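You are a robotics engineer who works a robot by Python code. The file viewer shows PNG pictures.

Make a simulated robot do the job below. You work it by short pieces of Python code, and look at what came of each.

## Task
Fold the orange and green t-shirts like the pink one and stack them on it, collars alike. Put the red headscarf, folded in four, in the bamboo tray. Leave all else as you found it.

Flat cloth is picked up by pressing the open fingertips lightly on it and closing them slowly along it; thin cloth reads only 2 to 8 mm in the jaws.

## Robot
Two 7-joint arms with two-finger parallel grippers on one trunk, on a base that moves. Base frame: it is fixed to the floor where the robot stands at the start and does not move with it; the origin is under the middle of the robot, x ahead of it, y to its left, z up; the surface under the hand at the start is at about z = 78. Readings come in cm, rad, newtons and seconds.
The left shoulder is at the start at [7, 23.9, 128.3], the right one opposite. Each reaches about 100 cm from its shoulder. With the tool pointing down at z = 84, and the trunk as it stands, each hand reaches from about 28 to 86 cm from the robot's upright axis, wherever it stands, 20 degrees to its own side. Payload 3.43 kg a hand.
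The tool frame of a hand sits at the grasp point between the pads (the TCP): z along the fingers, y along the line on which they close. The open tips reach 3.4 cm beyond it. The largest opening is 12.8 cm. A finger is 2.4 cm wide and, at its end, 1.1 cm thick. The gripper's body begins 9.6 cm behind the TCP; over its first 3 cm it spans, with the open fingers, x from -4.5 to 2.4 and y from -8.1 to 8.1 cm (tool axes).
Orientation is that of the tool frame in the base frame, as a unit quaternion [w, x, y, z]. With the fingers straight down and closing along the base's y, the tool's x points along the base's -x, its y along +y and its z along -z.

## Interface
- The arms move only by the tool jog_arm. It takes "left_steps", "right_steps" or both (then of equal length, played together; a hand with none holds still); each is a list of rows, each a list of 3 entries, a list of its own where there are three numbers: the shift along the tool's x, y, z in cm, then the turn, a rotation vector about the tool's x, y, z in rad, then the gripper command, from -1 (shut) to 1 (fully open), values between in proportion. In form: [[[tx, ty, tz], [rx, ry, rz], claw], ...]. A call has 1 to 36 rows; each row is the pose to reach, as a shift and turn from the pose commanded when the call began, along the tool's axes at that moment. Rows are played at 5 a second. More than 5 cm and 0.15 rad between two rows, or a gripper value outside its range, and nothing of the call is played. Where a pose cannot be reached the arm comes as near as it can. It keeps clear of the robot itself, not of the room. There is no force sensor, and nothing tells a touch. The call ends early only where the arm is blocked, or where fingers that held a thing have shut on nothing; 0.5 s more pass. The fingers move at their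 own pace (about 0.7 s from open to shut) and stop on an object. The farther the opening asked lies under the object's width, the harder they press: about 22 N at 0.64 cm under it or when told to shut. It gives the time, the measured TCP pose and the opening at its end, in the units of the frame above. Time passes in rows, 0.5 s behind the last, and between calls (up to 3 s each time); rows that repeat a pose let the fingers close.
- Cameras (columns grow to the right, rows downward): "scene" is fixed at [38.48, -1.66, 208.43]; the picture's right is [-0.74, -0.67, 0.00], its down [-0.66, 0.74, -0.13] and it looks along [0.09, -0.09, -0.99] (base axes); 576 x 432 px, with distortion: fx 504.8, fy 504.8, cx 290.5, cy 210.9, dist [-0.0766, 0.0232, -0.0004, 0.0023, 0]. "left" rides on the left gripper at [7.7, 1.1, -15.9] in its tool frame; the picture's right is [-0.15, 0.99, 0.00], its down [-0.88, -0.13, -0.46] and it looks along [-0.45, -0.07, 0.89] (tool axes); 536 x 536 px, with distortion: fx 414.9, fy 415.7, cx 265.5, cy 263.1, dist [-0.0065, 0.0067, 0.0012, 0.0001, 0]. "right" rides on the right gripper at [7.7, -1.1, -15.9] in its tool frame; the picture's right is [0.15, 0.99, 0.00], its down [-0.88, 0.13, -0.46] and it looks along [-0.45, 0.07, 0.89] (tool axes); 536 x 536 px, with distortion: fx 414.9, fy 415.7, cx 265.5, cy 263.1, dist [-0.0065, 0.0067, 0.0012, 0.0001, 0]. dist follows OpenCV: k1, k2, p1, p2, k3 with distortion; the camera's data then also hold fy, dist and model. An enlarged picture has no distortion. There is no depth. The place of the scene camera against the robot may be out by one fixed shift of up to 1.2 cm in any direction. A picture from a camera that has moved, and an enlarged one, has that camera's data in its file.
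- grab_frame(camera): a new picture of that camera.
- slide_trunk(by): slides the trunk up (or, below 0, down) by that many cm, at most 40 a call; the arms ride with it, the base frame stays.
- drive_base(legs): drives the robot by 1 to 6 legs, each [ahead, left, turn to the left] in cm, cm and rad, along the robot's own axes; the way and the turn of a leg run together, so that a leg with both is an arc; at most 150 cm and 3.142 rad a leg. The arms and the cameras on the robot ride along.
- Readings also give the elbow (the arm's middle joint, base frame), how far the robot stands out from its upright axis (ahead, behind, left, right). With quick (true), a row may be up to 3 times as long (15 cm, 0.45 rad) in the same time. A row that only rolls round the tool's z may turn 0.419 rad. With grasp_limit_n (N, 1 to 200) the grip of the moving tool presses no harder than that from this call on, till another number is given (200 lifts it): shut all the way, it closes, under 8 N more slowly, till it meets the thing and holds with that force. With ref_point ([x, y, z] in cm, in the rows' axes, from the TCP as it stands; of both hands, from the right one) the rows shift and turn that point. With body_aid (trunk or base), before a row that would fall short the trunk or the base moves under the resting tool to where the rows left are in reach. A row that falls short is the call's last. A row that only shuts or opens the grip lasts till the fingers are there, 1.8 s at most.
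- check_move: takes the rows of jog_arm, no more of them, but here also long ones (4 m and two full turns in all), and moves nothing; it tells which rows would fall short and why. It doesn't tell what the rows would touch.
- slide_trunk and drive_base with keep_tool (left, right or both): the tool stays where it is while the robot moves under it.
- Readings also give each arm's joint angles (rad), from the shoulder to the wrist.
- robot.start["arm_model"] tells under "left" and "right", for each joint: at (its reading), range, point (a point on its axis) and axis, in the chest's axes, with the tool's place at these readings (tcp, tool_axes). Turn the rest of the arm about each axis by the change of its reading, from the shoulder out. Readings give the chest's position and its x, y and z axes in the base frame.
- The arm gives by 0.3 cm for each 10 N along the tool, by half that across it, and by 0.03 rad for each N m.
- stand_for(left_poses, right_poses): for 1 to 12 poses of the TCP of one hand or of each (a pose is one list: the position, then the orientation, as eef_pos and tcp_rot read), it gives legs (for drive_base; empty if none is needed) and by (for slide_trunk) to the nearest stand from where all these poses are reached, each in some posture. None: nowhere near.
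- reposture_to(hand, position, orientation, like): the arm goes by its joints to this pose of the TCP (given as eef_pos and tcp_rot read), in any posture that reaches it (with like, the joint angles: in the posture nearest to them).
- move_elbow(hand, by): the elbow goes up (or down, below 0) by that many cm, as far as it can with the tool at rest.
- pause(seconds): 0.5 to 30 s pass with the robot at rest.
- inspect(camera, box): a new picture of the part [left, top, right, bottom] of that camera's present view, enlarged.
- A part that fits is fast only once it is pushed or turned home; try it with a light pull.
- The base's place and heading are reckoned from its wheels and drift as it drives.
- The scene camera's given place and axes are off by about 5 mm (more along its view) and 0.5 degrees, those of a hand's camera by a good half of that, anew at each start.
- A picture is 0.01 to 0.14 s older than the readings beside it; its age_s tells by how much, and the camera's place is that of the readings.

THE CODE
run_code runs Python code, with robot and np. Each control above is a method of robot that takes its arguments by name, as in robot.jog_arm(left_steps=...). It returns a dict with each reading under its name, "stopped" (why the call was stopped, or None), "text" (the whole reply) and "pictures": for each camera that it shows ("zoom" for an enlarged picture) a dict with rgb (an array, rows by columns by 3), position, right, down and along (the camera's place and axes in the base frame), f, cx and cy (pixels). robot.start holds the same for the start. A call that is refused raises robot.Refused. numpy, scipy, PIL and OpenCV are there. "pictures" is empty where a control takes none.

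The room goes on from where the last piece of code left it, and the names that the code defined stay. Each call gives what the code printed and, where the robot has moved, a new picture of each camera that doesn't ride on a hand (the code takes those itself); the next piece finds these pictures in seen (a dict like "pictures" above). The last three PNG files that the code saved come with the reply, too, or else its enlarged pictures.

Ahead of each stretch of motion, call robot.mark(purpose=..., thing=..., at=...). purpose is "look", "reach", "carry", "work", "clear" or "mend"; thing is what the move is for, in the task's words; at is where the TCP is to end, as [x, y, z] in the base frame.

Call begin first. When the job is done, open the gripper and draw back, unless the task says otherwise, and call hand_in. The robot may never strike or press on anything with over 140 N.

Request:
begin()

```text
The code runs in /workdir/runs/start0.
time_s: 0.0
left_eef_pos: [71.17, 12.39, 97.33]
left_tcp_rot: [-0.001, 0.0, 1.0, 0.001]
left_opening: 12.8
left_joint angles: [1.035, 0.195, -0.707, 1.3, 0.777, -2.018, 0.672]
left_elbow: [44.8, 30.2, 108.7]
right_eef_pos: [43.56, -28.83, 100.54]
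right_tcp_rot: [-0.001, 0.0, 1.0, 0.001]
right_opening: 12.8
right_joint angles: [1.14, 1.038, -1.169, 2.347, -1.71, 1.737, -1.888]
right_elbow: [29.6, -59.3, 119.19]
trunk travel left (down, up): [-76.3, 17.7]
robot x, y, heading: [0.26, -0.01, 0.003]
stands out: [77.0, 30.0, 38.0, 67.0]
chest position: [0.53, -0.14, 128.23]
chest axes: [[1.0, 0.0, -0.0041], [0.0, 1.0, 0.0011], [0.0041, -0.0011, 1.0]]
at 0 s; pictures: scene
```

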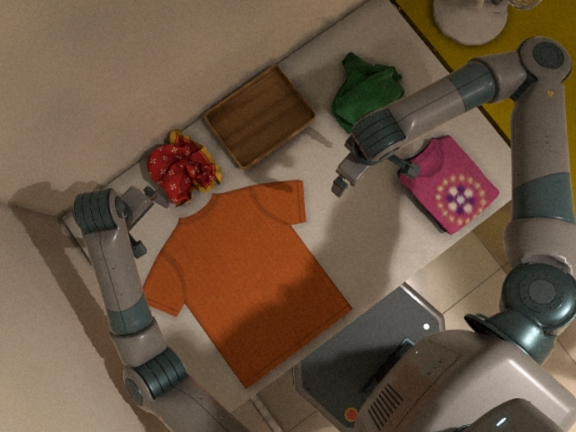

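```python
import numpy as np, cv2, json
from PIL import Image
print(robot.start.keys())
for k,v in robot.start.items():
    if k not in('pictures',): print(k, v)
p=robot.start['pictures']['scene']
print({k:v for k,v in p.items() if k!='rgb'})
def save(pic,name,scale=1):
    im=Image.fromarray(pic['rgb'])
    if scale!=1: im=im.resize((int(im.width*scale),int(im.height*scale)),Image.LANCZOS)
    im.save(name)
save(p,'s0.png',2)
L=robot.grab_frame(camera='left');R=robot.grab_frame(camera='right')
print(L.keys(), L['pictures'].keys())
save(L['pictures']['left'],'l0.png',1.5);save(R['pictures']['right'],'r0.png',1.5)
```

```text
dict_keys(['stopped', 'text', 'time_s', 'left_eef_pos', 'left_tcp_rot', 'left_opening', 'left_joint angles', 'left_elbow', 'right_eef_pos', 'right_tcp_rot', 'right_opening', 'right_joint angles', 'right_elbow', 'trunk travel left (down, up)', 'robot x, y, heading', 'stands out', 'chest position', 'chest axes', 'pictures', 'arm_model'])
stopped None
text time_s: 0.0
left_eef_pos: [71.17, 12.39, 97.33]
left_tcp_rot: [-0.001, 0.0, 1.0, 0.001]
left_opening: 12.8
left_joint angles: [1.035, 0.195, -0.707, 1.3, 0.777, -2.018, 0.672]
left_elbow: [44.8, 30.2, 108.7]
right_eef_pos: [43.56, -28.83, 100.54]
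right_tcp_rot: [-0.001, 0.0, 1.0, 0.001]
right_opening: 12.8
right_joint angles: [1.14, 1.038, -1.169, 2.347, -1.71, 1.737, -1.888]
right_elbow: [29.6, -59.3, 119.19]
trunk travel left (down, up): [-76.3, 17.7]
robot x, y, heading: [0.26, -0.01, 0.003]
stands out: [77.0, 30.0, 38.0, 67.0]
chest position: [0.53, -0.14, 128.23]
chest axes: [[1.0, 0.0, -0.0041], [0.0, 1.0, 0.0011], [0.0041, -0.0011, 1.0]]
time_s 0.0
left_eef_pos [71.17, 12.39, 97.33]
left_tcp_rot [-0.001, 0.0, 1.0, 0.001]
left_opening 12.8
left_joint angles [1.035, 0.195, -0.707, 1.3, 0.777, -2.018, 0.672]
left_elbow [44.8, 30.2, 108.7]
right_eef_pos [43.56, -28.83, 100.54]
right_tcp_rot [-0.001, 0.0, 1.0, 0.001]
right_opening 12.8
right_joint angles [1.14, 1.038, -1.169, 2.347, -1.71, 1.737, -1.888]
right_elbow [29.6, -59.3, 119.19]
trunk travel left (down, up) [-76.3, 17.7]
robot x, y, heading [0.26, -0.01, 0.003]
stands out [77.0, 30.0, 38.0, 67.0]
chest position [0.53, -0.14, 128.23]
chest axes [[1.0, 0.0, -0.0041], [0.0, 1.0, 0.0011], [0.0041, -0.0011, 1.0]]
arm_model {'left': {'at': [1.03498, 0.19583, -0.70633, 1.29957, 0.77754, -2.01778, 0.67143], 'range': [[-1.15192, 2.96706], [-0.40143, 2.56563], [-2.56563, 2.56563], [0.03491, 2.51327], [-2.86234, 2.86234], [-2.00713, 2.00713], [-3.00197, 3.00197]], 'point': [[6.47, 16.47, 0.05], [6.47, 24.09, 0.04], [17.33, 26.58, -6.36], [44.3, 30.33, -19.34], [54.1, 25.45, -16.72], [70.19, 12.62, -6.7], [70.23, 12.62, -12.2]], 'axis': [[0.0, -1.0, 0.0011], [0.507, 0.0009, 0.8619], [-0.8455, -0.1941, 0.4975], [-0.2014, -0.7469, -0.6337], [-0.7031, 0.5607, -0.4374], [-0.622, -0.783, -0.004], [-0.0069, 0.0003, 1.0]], 'slides': [False, False, False, False, False, False, False], 'tcp': [70.36, 12.61, -30.3], 'tool_axes': [[-1.0, -0.0002, -0.0069], [-0.0002, 1.0, -0.0003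], [0.0069, -0.0003, -1.0]]}, 'right': {'at': [1.13935, 1.03812, -1.16867, 2.34729, -1.71025, 1.73678, -1.8881], 'range': [[-1.15192, 2.96706], [-0.40143, 2.56563], [-2.56563, 2.56563], [0.03491, 2.51327], [-2.86234, 2.86234], [-2.00713, 2.00713], [-3.00197, 3.00197]], 'point': [[6.47, -16.19, 0.08], [6.47, -23.8, 0.09], [12.41, -34.88, -2.6], [29.15, -59.19, -8.8], [35.55, -50.03, -7.43], [42.57, -28.58, -3.63], [42.61, -28.59, -9.13]], 'axis': [[0.0, -1.0, 0.0011], [-0.4144, -0.001, -0.9101], [0.4622, -0.8617, -0.2095], [0.0745, -0.1977, 0.9774], [0.3065, 0.9372, 0.1662], [-0.9501, 0.3119, -0.0067], [0.0066, -0.0012, -1.0]], 'slides': [False, False, False, False, False, False, False], 'tcp': [42.73, -28.61, -27.23], 'tool_axes': [[-1.0, -0.0001, -0.0066], [-0.0001, 1.0, -0.0012], [0.0066, -0.0012, -1.0]]}}
{'position': array([ 38.48,  -1.66, 208.43]), 'right': array([-0.7435, -0.6688,  0.    ]), 'down': array([-0.6634,  0.7374, -0.1271]), 'along': array([ 0.085 , -0.0945, -0.9919]), 'f': 504.8, 'cx': 290.5, 'cy': 210.9, 'fy': 504.8, 'dist': array([-0.0766,  0.0232, -0.0004,  0.0023,  0.    ]), 'model': 'radial', 'age_s': 0.082}
dict_keys(['stopped', 'text', 'taken', 'pictures']) dict_keys(['left'])
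at 0 s; pictures: s0.png, l0.png, r0.png
```

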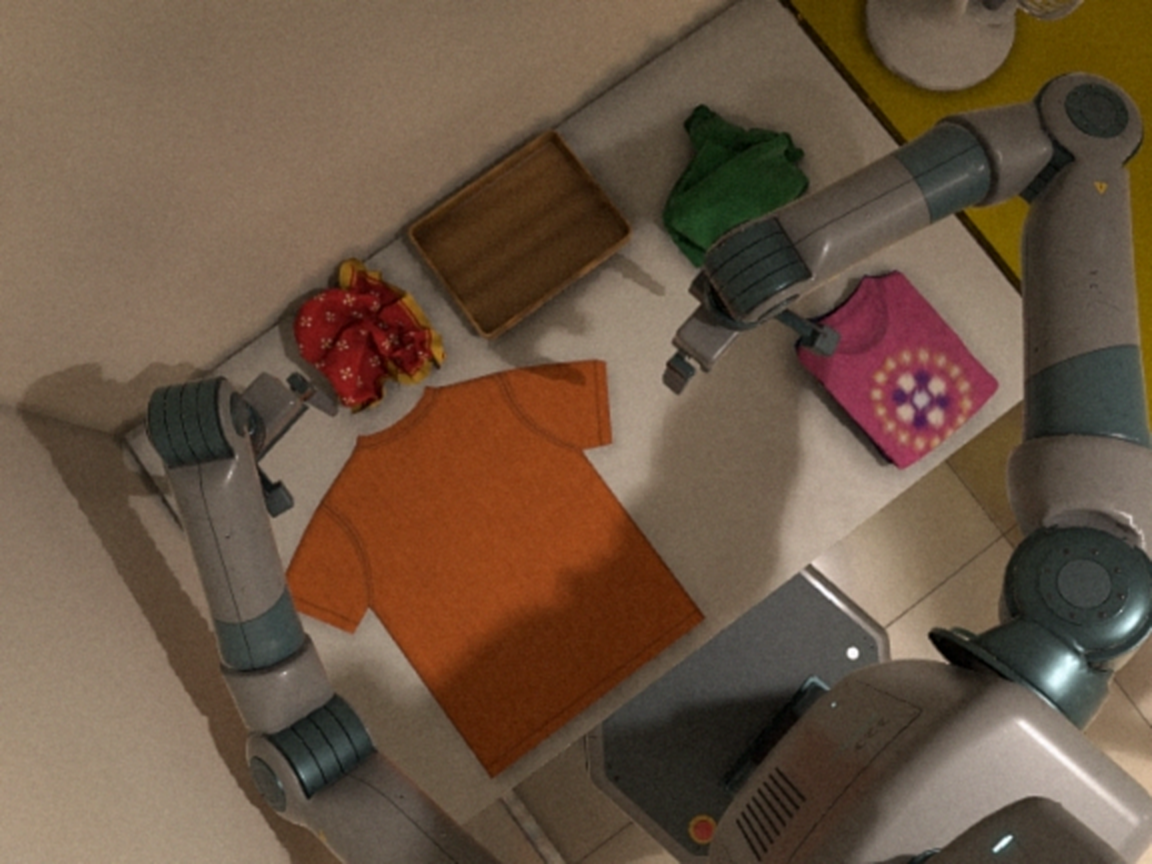

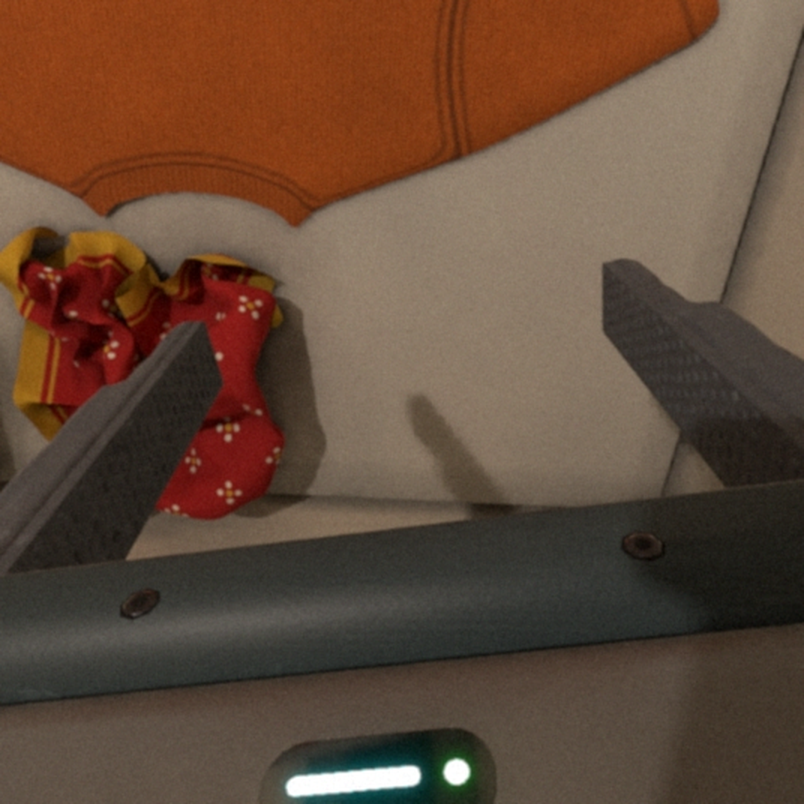

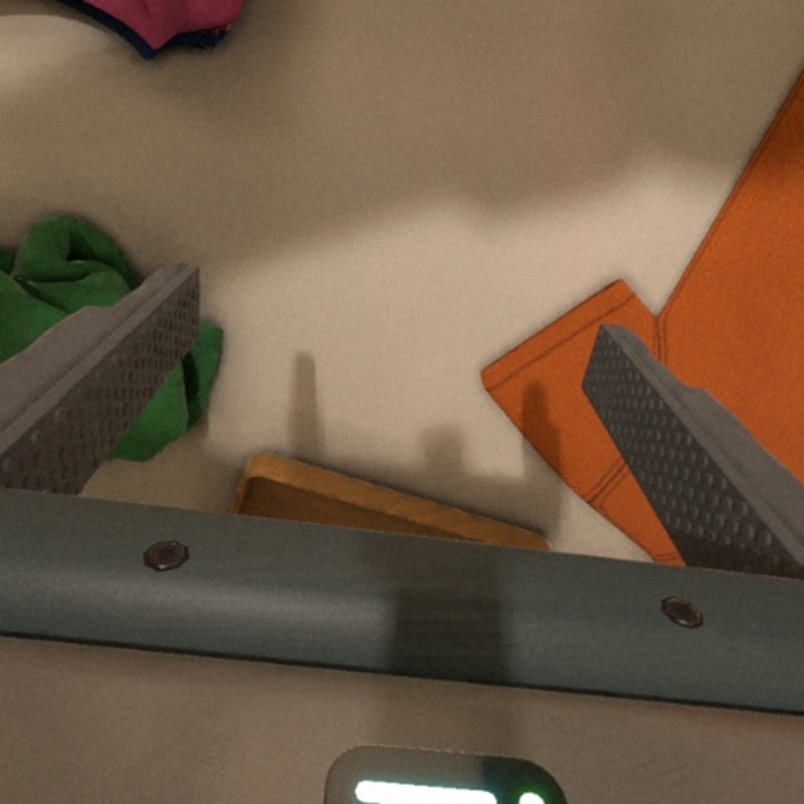

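```python
from scipy.spatial.transform import Rotation as Rot
from PIL import ImageDraw
def project(pic,P):
    P=np.asarray(P,float); d=P-pic['position']
    X=d@pic['right'];Y=d@pic['down'];Z=d@pic['along']
    x=X/Z;y=Y/Z
    if pic.get('dist') is not None:
        k1,k2,p1,p2,k3=pic['dist']; r2=x*x+y*y
        rad=1+k1*r2+k2*r2**2+k3*r2**3
        x,y=x*rad+2*p1*x*y+p2*(r2+2*x*x), y*rad+p1*(r2+2*y*y)+2*p2*x*y
    u=pic['f']*x+pic['cx']; v=pic.get('fy',pic['f'])*y+pic['cy']
    u=np.where(Z>0,u,-1e4)
    return np.stack([u,v],-1)
def ray(pic,u,v):
    K=np.array([[pic['f'],0,pic['cx']],[0,pic.get('fy',pic['f']),pic['cy']],[0,0,1]],float)
    dist=pic.get('dist'); dist=np.zeros(5) if dist is None else np.array(dist,float)
    x,y=cv2.undistortPoints(np.array([[[u,v]]],float),K,dist)[0,0]
    d=x*pic['right']+y*pic['down']+pic['along']
    return d/np.linalg.norm(d)
def unproj(pic,u,v,z=78):
    d=ray(pic,u,v); t=(z-pic['position'][2])/d[2]
    return pic['position']+t*d
def ortho(pic,xr=(10,95),yr=(-85,55),z=78,s=8,name=None,grid=10,gain=1.3,marks=None):
    # image up = +x, left=+y
    xs=xr[1]-(np.arange(int((xr[1]-xr[0])*s))+.5)/s; ys=yr[1]-(np.arange(int((yr[1]-yr[0])*s))+.5)/s
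    Y,X=np.meshgrid(ys,xs); P=np.stack([X,Y,np.full_like(X,z)],-1)
    uv=project(pic,P).astype(np.float32)
    im=cv2.remap(pic['rgb'],uv[...,0],uv[...,1],cv2.INTER_CUBIC)
    im=np.clip(im.astype(float)*gain,0,255).astype(np.uint8)
    if name:
        I=Image.fromarray(im).convert('RGBA'); O=Image.new('RGBA',I.size,(0,0,0,0)); D=ImageDraw.Draw(O)
        if grid:
            for x in np.arange(np.ceil(xr[0]/grid)*grid,xr[1]+.01,grid):
                r=(xr[1]-x)*s; D.line([(0,r),(I.width,r)],fill=(0,255,255,70)); D.text((2,r+1),f'{x:g}',fill=(255,255,0,255))
            for y in np.arange(np.ceil(yr[0]/grid)*grid,yr[1]+.01,grid):
                c=(yr[1]-y)*s; D.line([(c,0),(c,I.height)],fill=(0,255,255,70)); D.text((c+2,2),f'{y:g}',fill=(255,255,0,255))
        for m in (marks or []):
            r=(xr[1]-m[0])*s;c=(yr[1]-m[1])*s; D.ellipse([c-4,r-4,c+4,r+4],outline=(255,255,255,255),width=2)
        Image.alpha_composite(I,O).convert('RGB').save(name)
    return im
S0=robot.start['pictures']['scene']
ortho(S0,name='o0.png',xr=(0,100),yr=(-90,60))
z=robot.inspect(camera='scene',box=[380,120,510,250])['pictures']['zoom']; print({k:v for k,v in z.items() if k!='rgb'}, z['rgb'].shape); save(z,'z1.png')
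z=robot.inspect(camera='scene',box=[310,35,420,145])['pictures']['zoom']; save(z,'z2.png')
```

```text
{'position': array([ 38.48,  -1.66, 208.43]), 'right': array([-0.7435, -0.6688,  0.    ]), 'down': array([-0.6634,  0.7374, -0.1271]), 'along': array([ 0.085 , -0.0945, -0.9919]), 'f': 1667.5, 'cx': -227.4, 'cy': 304.1, 'age_s': 0.082} (435, 576, 3)
at 0 s; pictures: o0.png, z1.png, z2.png
```

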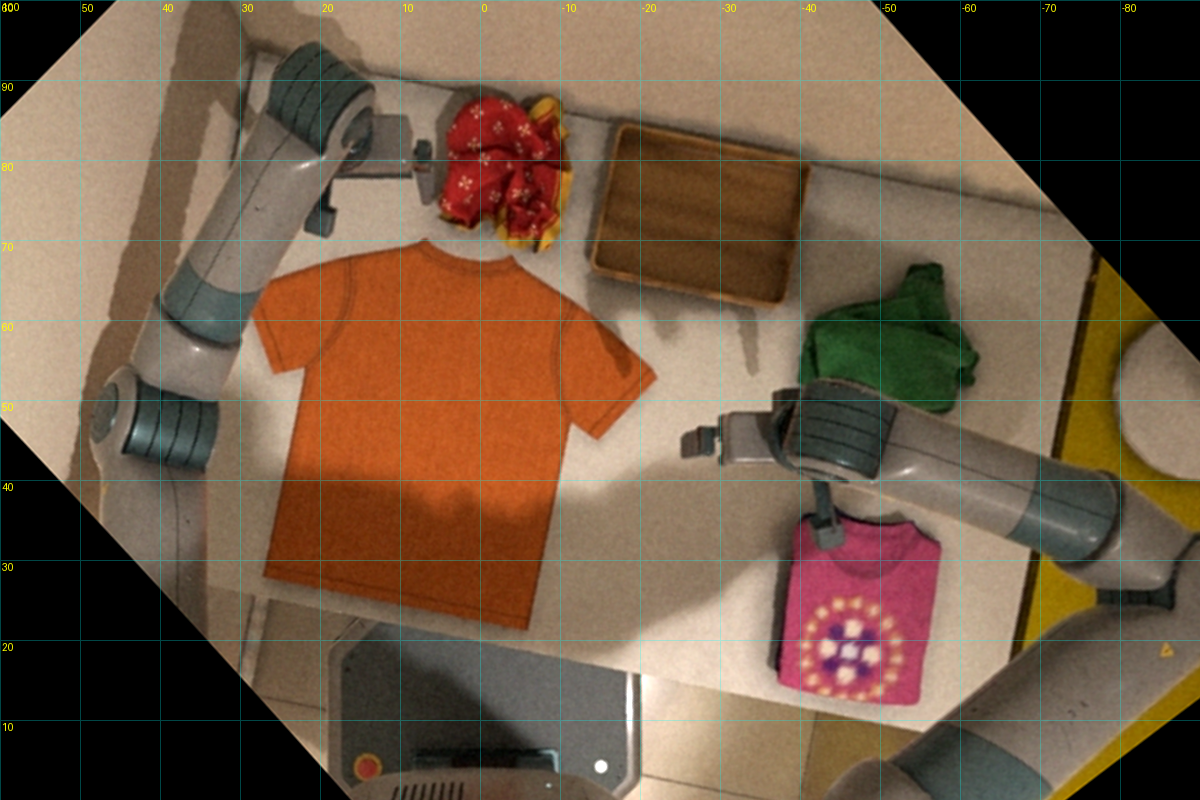

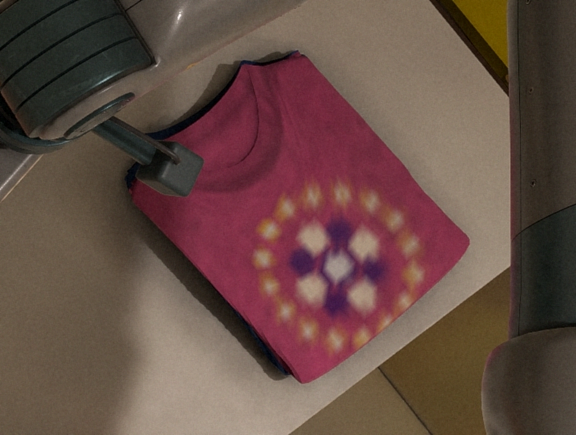

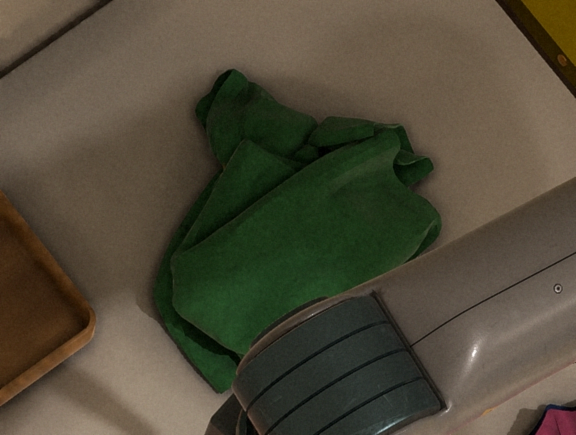

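```python
def zoom(box,name=None,cam='scene',gain=1.4,scale=1.6):
    z=robot.inspect(camera=cam,box=[float(b) for b in box])['pictures']['zoom']
    if name:
        im=np.clip(z['rgb'].astype(float)*gain,0,255).astype(np.uint8)
        I=Image.fromarray(im); I.resize((int(I.width*scale),int(I.height*scale)),Image.LANCZOS).save(name)
    return z
zoom([155,175,251,247],'z1.png');zoom([135,125,247,209],'z2.png');zoom([390,125,486,197],'z3.png')
```

```text
at 0 s; pictures: z1.png, z2.png, z3.png
```

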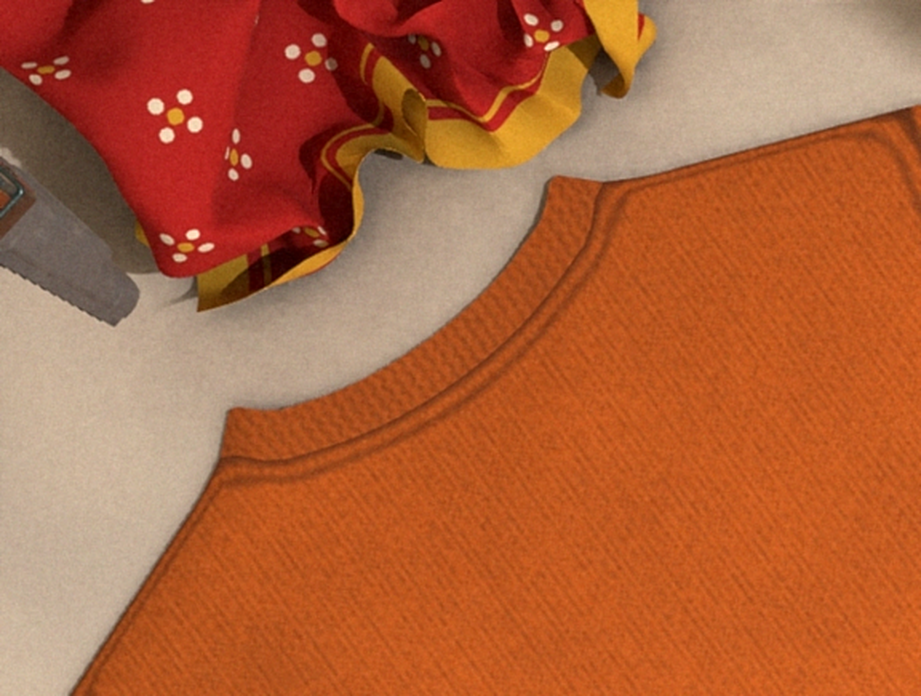

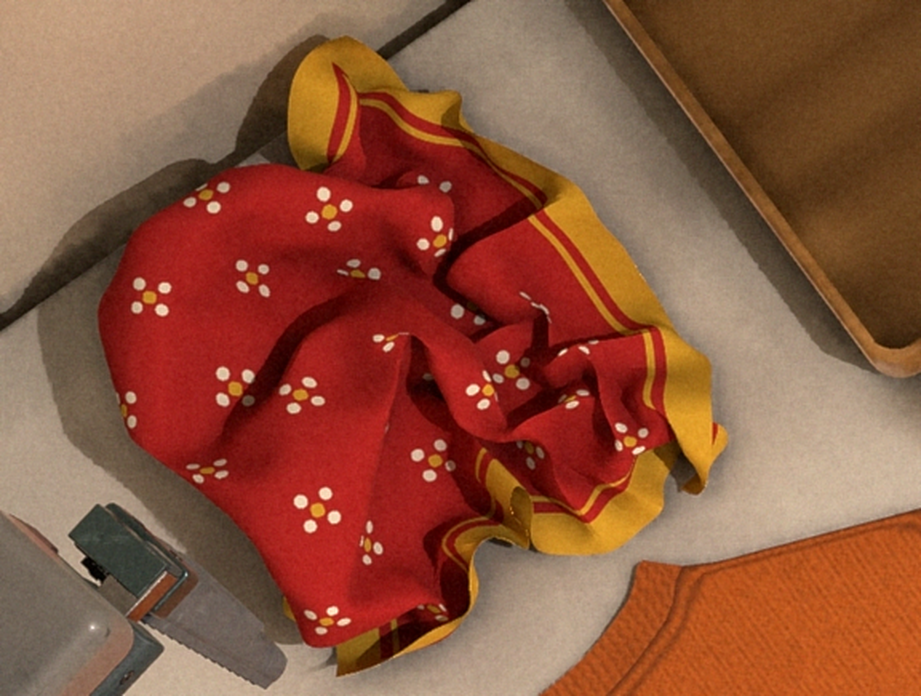

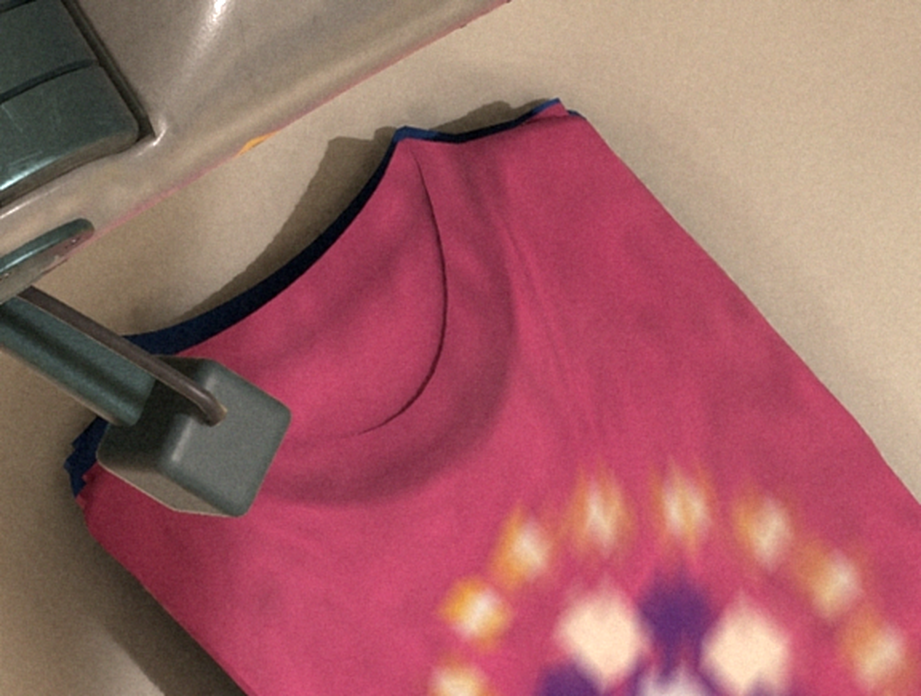

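```python
L0=L['pictures']['left'];R0=R['pictures']['right']
def tri(rays):
    A=np.zeros((3,3));b=np.zeros(3)
    for o,d in rays:
        M=np.eye(3)-np.outer(d,d);A+=M;b+=M@o
    P=np.linalg.solve(A,b)
    return P,[round(float(np.linalg.norm((np.eye(3)-np.outer(d,d))@(P-o))),2) for o,d in rays]
zz=zoom([155,175,251,247])
for (u,v),(a,b) in [((105/1.5,216/1.5),(553/1.6,177/1.6)),((299/1.5,226/1.5),(231/1.6,408/1.6))]:
    print(unproj(L0,u,v).round(2),unproj(zz,a,b).round(2),tri([(L0['position'],ray(L0,u,v)),(zz['position'],ray(zz,a,b))]))
zz2=zoom([240,165,336,237],'z1.png')
ortho(L0,xr=(45,95),yr=(-15,35),s=16,name='o1.png',grid=5)
ortho(R0,xr=(20,70),yr=(-55,-5),s=16,name='o2.png',grid=5)
```

```text
[67.87 -3.54 78.  ] [68.05 -3.88 78.  ] (array([68.06679577, -3.86852474, 77.40975071]), [0.12, 0.12])
[70.02  7.01 78.  ] [70.23  6.69 78.  ] (array([70.34055595,  6.78458952, 76.99425118]), [0.14, 0.14])
at 0 s; pictures: z1.png, o1.png, o2.png
```

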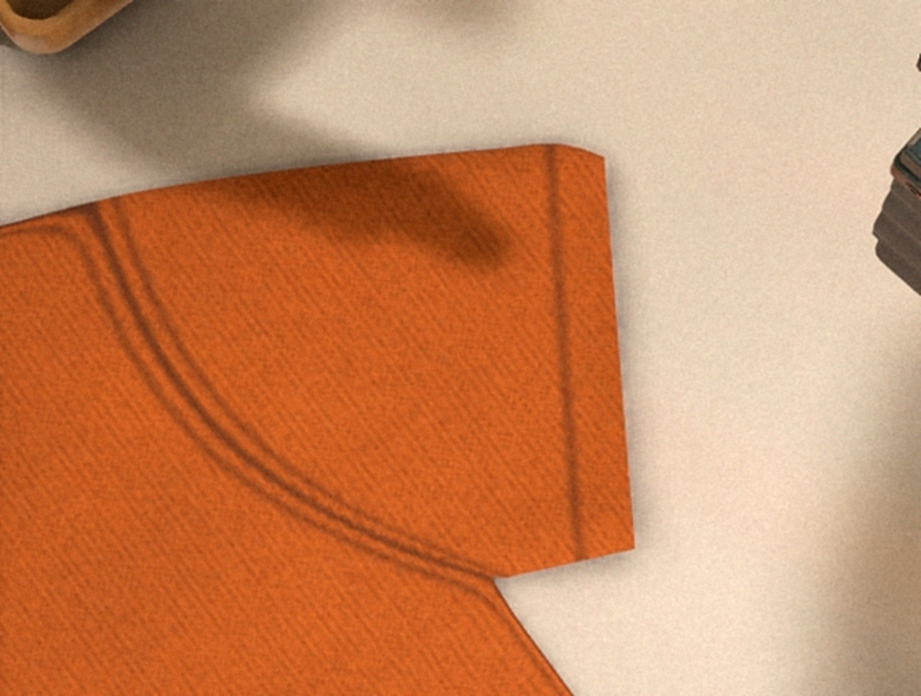

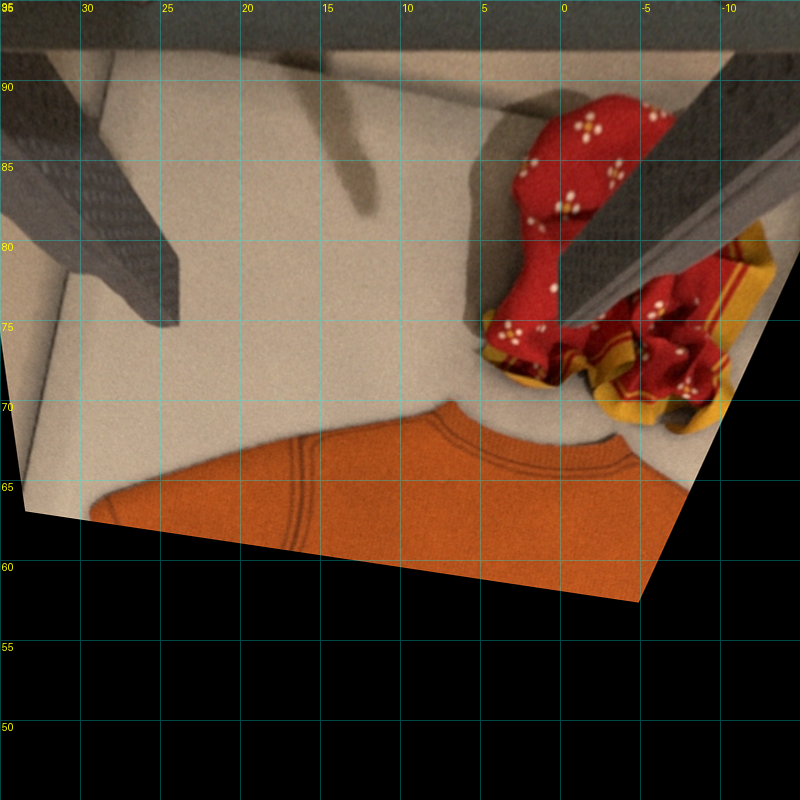

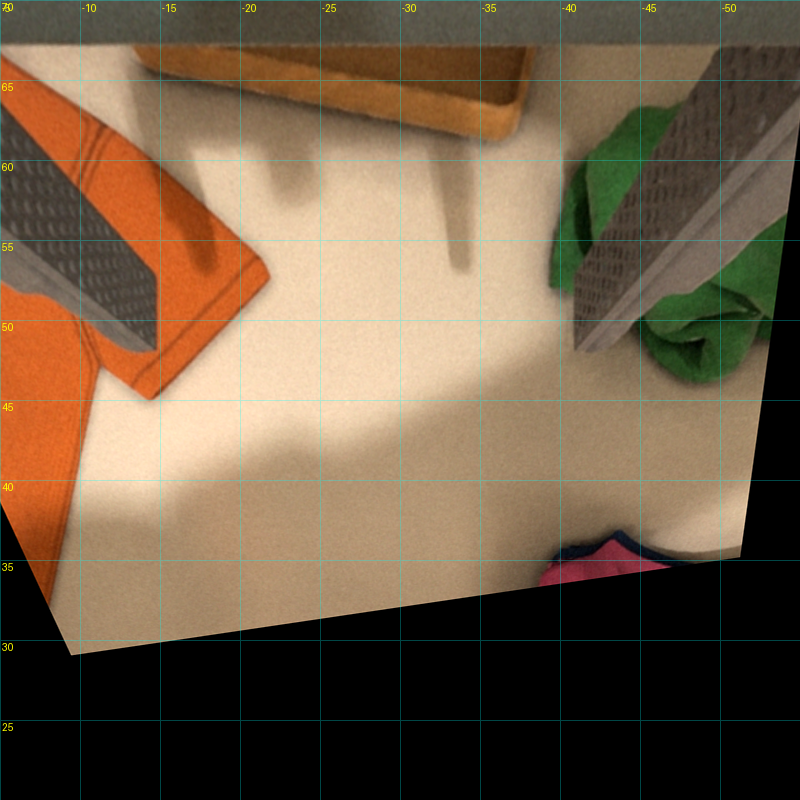

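```python
import time
def hi(xr,yr,z=78,s=10,name='hi.png',grid=5,gain=1.4,marks=None,tile=120,zooms=None,ang=0.0):
    """sharp top-down map from scene zooms; frame rotated by ang about base origin"""
    xs=xr[1]-(np.arange(int((xr[1]-xr[0])*s))+.5)/s; ys=yr[1]-(np.arange(int((yr[1]-yr[0])*s))+.5)/s
    Y,X=np.meshgrid(ys,xs); c,sn=np.cos(ang),np.sin(ang)
    P=np.stack([c*X-sn*Y,sn*X+c*Y,np.full_like(X,z)],-1)
    uv=project(S0,P)
    out=np.zeros(P.shape[:2]+(3,),np.uint8)
    tw,th=tile,tile*.75
    u0,u1=max(0,uv[...,0].min()),min(576,uv[...,0].max()); v0,v1=max(0,uv[...,1].min()),min(432,uv[...,1].max())
    n=0
    for a in np.arange(u0,u1,tw-8):
        for b in np.arange(v0,v1,th-8):
            m=(uv[...,0]>=a)&(uv[...,0]<a+tw-8)&(uv[...,1]>=b)&(uv[...,1]<b+th-8)&(uv[...,0]<576)&(uv[...,1]<432)
            if not m.any(): continue
            l=min(max(a-4,0),576-tw); t=min(max(b-4,0),432-th)
            zp=robot.inspect(camera='scene',box=[float(l),float(t),float(l+tw),float(t+th)])['pictures']['zoom'];n+=1
            q=project(zp,P).astype(np.float32)
            im=cv2.remap(zp['rgb'],q[...,0],q[...,1],cv2.INTER_LINEAR,borderMode=cv2.BORDER_REPLICATE)
            out[m]=im[m]
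    im=np.clip(out.astype(float)*gain,0,255).astype(np.uint8)
    if name:
        I=Image.fromarray(im).convert('RGBA'); O=Image.new('RGBA',I.size,(0,0,0,0)); D=ImageDraw.Draw(O)
        if grid:
            for x in np.arange(np.ceil(xr[0]/grid)*grid,xr[1]+.01,grid):
                r=(xr[1]-x)*s; D.line([(0,r),(I.width,r)],fill=(0,255,255,55)); D.text((2,r+1),f'{x:g}',fill=(255,255,0,255))
            for y in np.arange(np.ceil(yr[0]/grid)*grid,yr[1]+.01,grid):
                cc=(yr[1]-y)*s; D.line([(cc,0),(cc,I.height)],fill=(0,255,255,55)); D.text((cc+2,2),f'{y:g}',fill=(255,255,0,255))
        for m in (marks or []):
            r=(xr[1]-m[0])*s;cc=(yr[1]-m[1])*s; D.ellipse([cc-4,r-4,cc+4,r+4],outline=(255,255,255,255),width=2)
        Image.alpha_composite(I,O).convert('RGB').save(name)
    return out
t=time.time()
ANG=np.radians(-10.8)
hi((10,95),(-70,50),ang=ANG,s=11,tile=200,name='hi.png');print(time.time()-t)
```

```text
4.5704522132873535
at 0 s; pictures: hi.png
```

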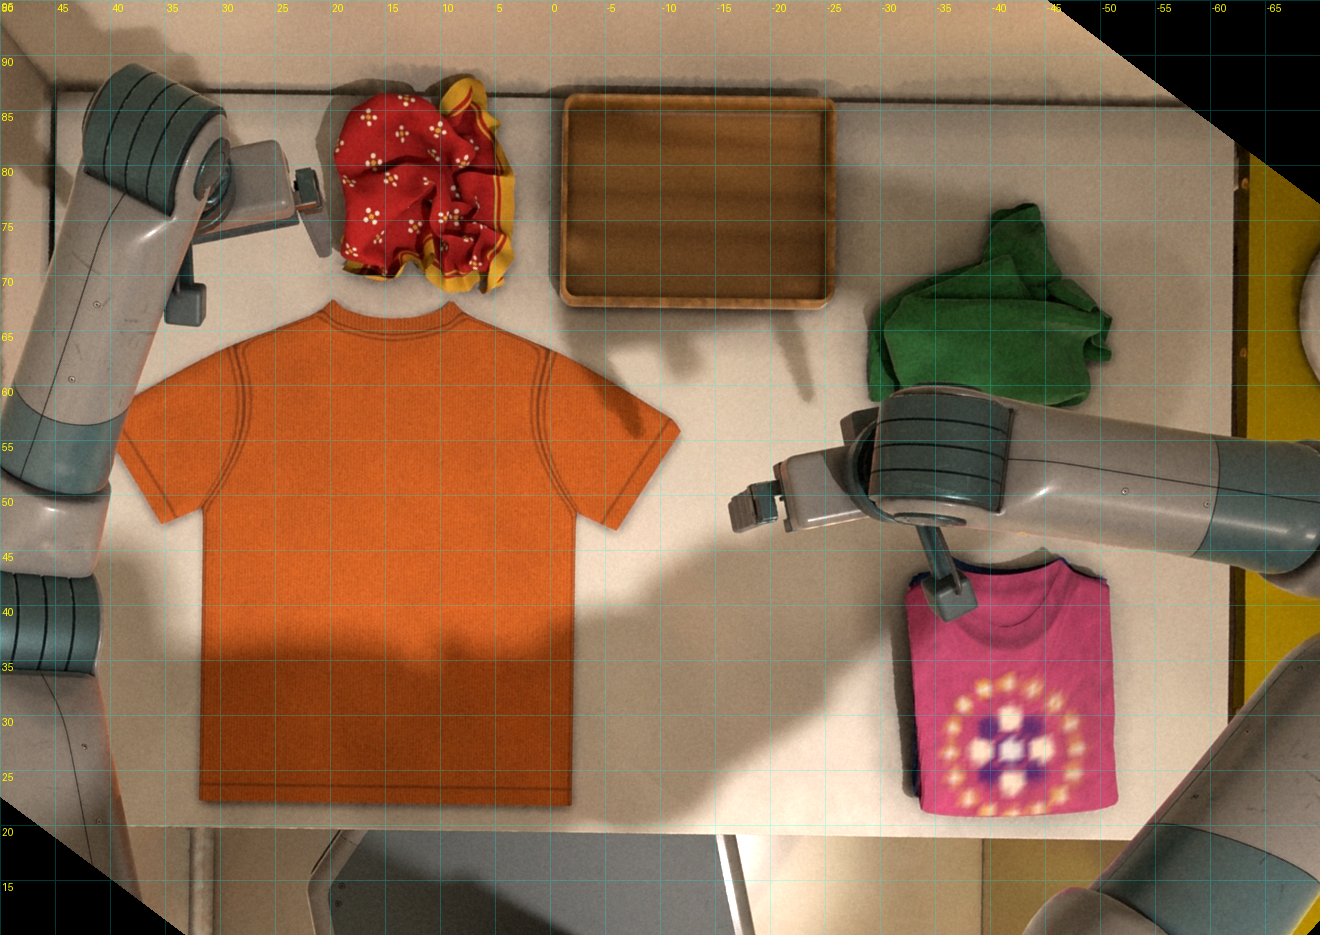

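```python
ANG=np.radians(-11.55)
RT=Rot.from_euler('z',ANG).as_matrix()   # table->base
def T2B(p): return RT@np.asarray(p,float)
def B2T(p): return RT.T@np.asarray(p,float)
AM=robot.start['arm_model']
def fk(hand,q):
    m=AM[hand]; R=np.eye(3); t=np.zeros(3); pts=[];axs=[]
    for i in range(7):
        p=np.array(m['point'][i]);a=np.array(m['axis'][i]);a=a/np.linalg.norm(a)
        pts.append(R@p+t);axs.append(R@a)
        Ri=Rot.from_rotvec(a*(q[i]-m['at'][i])).as_matrix()
        t=t+R@(p-Ri@p); R=R@Ri
    return R@np.array(m['tcp'])+t, R@np.array(m['tool_axes']).T, np.array(pts),np.array(axs)
st=robot.start
for h in('left','right'):
    p,Rr,pts,ax=fk(h,st[h+'_joint angles']); C=np.array(st['chest axes']).T
    print(h,(C@p+st['chest position']).round(2),[B2T(C@x+st['chest position']).round(1) for x in pts])
    print(fk(h,np.zeros(7))[2].round(1),fk(h,np.zeros(7))[3].round(2))
# wall: skirting at floor, corner line
for uv in [(252,395),(275,428)]: print('skirt',B2T(unproj(S0,*uv,z=8)).round(1),B2T(unproj(S0,*uv,z=0)).round(1))
for uv in [(62,219),(88,262)]: print('gap',B2T(unproj(S0,*uv,z=78)).round(1))
r=robot.check_move(left_steps=[[[10,-10,5],[0,0,0],1]]);print(r)
hi((10,95),(-70,55),ang=ANG,s=10,tile=200,name='hi.png')
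zoom([215,360,311,432],'z1.png')
```

```text
left [70.75 12.44 97.66] [array([  3.6,  17.4, 128.3]), array([  2.1,  24.9, 128.3]), array([ 12.2,  29.5, 121.8]), array([ 37.8,  38.5, 108.7]), array([ 48.4,  35.7, 111.3]), array([ 66.8,  26.3, 121.3]), array([ 66.8,  26.3, 115.8])]
[[  6.5  16.5   0. ]
 [  6.5  24.1   0. ]
 [  6.5  24.1 -12.8]
 [  9.9  24.  -42.8]
 [  6.7  24.  -53.6]
 [  6.8  24.  -76.5]
 [  6.8  24.  -82. ]] [[ 0. -1.  0.]
 [ 1. -0.  0.]
 [-0.  0.  1.]
 [ 0. -1.  0.]
 [-0.  0.  1.]
 [ 0. -1.  0.]
 [-0.  0.  1.]]
right [ 43.16 -28.72 100.81] [array([ 10.1, -14.6, 128.3]), array([ 11.7, -22.1, 128.3]), array([ 19.7, -31.7, 125.5]), array([ 40.9, -52.2, 119.3]), array([ 45.4, -41.9, 120.6]), array([ 48. , -19.5, 124.4]), array([ 48. , -19.5, 118.9])]
[[  6.5 -16.2   0.1]
 [  6.5 -23.8   0.1]
 [  6.5 -23.8 -12.8]
 [  9.9 -23.8 -42.7]
 [  6.7 -23.9 -53.5]
 [  6.8 -23.9 -76.4]
 [  6.8 -23.9 -81.9]] [[ 0. -1.  0.]
 [-1. -0. -0.]
 [ 0. -0. -1.]
 [-0. -1.  0.]
 [ 0. -0. -1.]
 [-0. -1.  0.]
 [ 0. -0. -1.]]
skirt [ 9.9 45.5  8. ] [ 8.8 47.   0. ]
skirt [-5.4 45.7  8. ] [-7.2 47.3  0. ]
gap [85.7 46.1 78. ]
gap [72.1 46.7 78. ]
{'stopped': None, 'text': 'every row is in reach', 'every row is in reach': '', 'pictures': {}}
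at 0 s; pictures: scene, hi.png, z1.png
```

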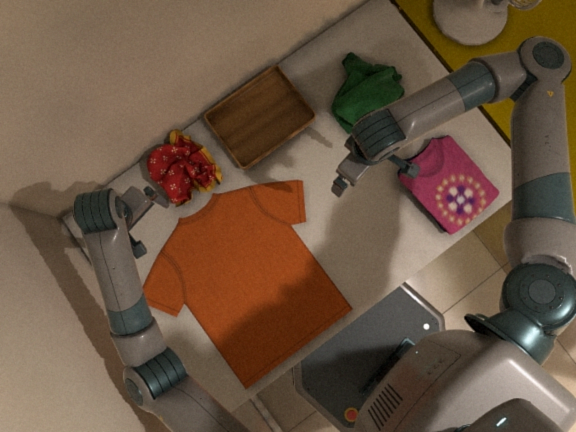

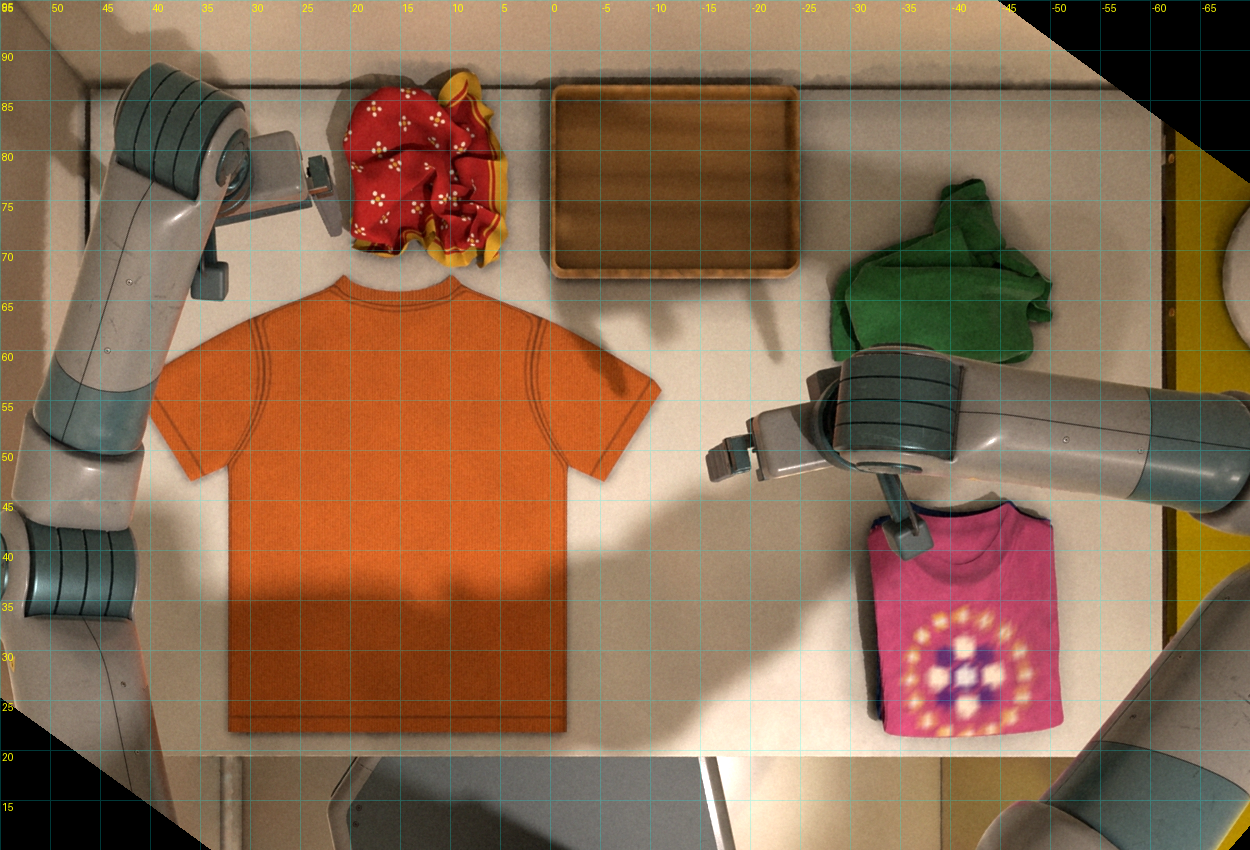

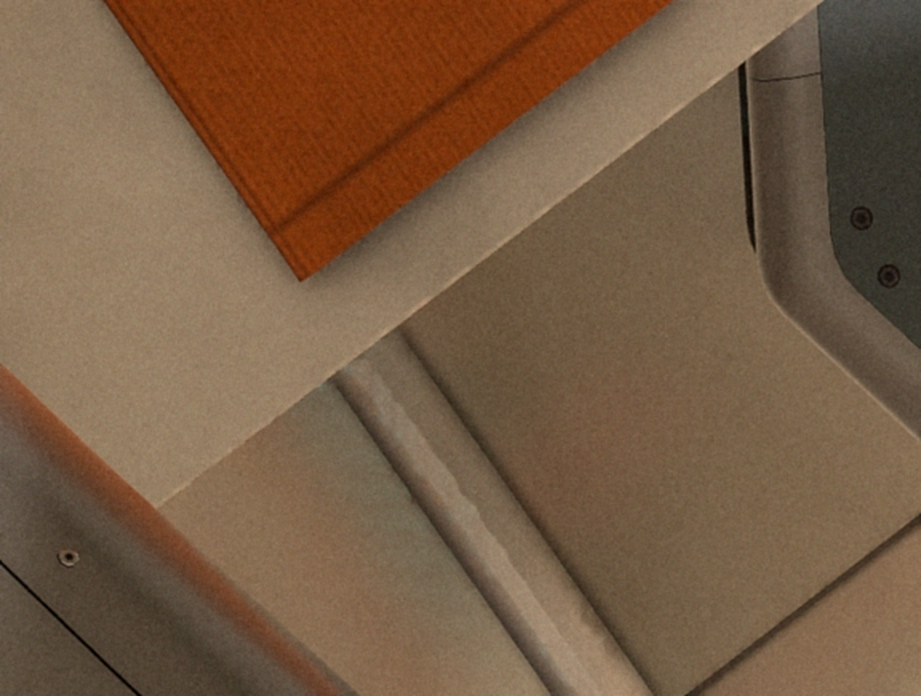

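```python
zoom([380,0,576,147],'z1.png')
for z in (0,45,75): print(z,B2T(unproj(S0,470,12,z=z)).round(1))
for z in (90,110,120): print(z,B2T(unproj(S0,525,5,z=z)).round(1))
zoom([400,130,576,262],'z2.png')
zoom([280,230,576,432],'z3.png')
```

```text
0 [  84.  -127.5    0. ]
45 [ 74.  -98.6  45. ]
75 [ 67.4 -79.4  75. ]
90 [ 57.3 -82.8  90. ]
110 [ 54.1 -67.8 110. ]
120 [ 52.4 -60.3 120. ]
at 0 s; pictures: z1.png, z2.png, z3.png
```

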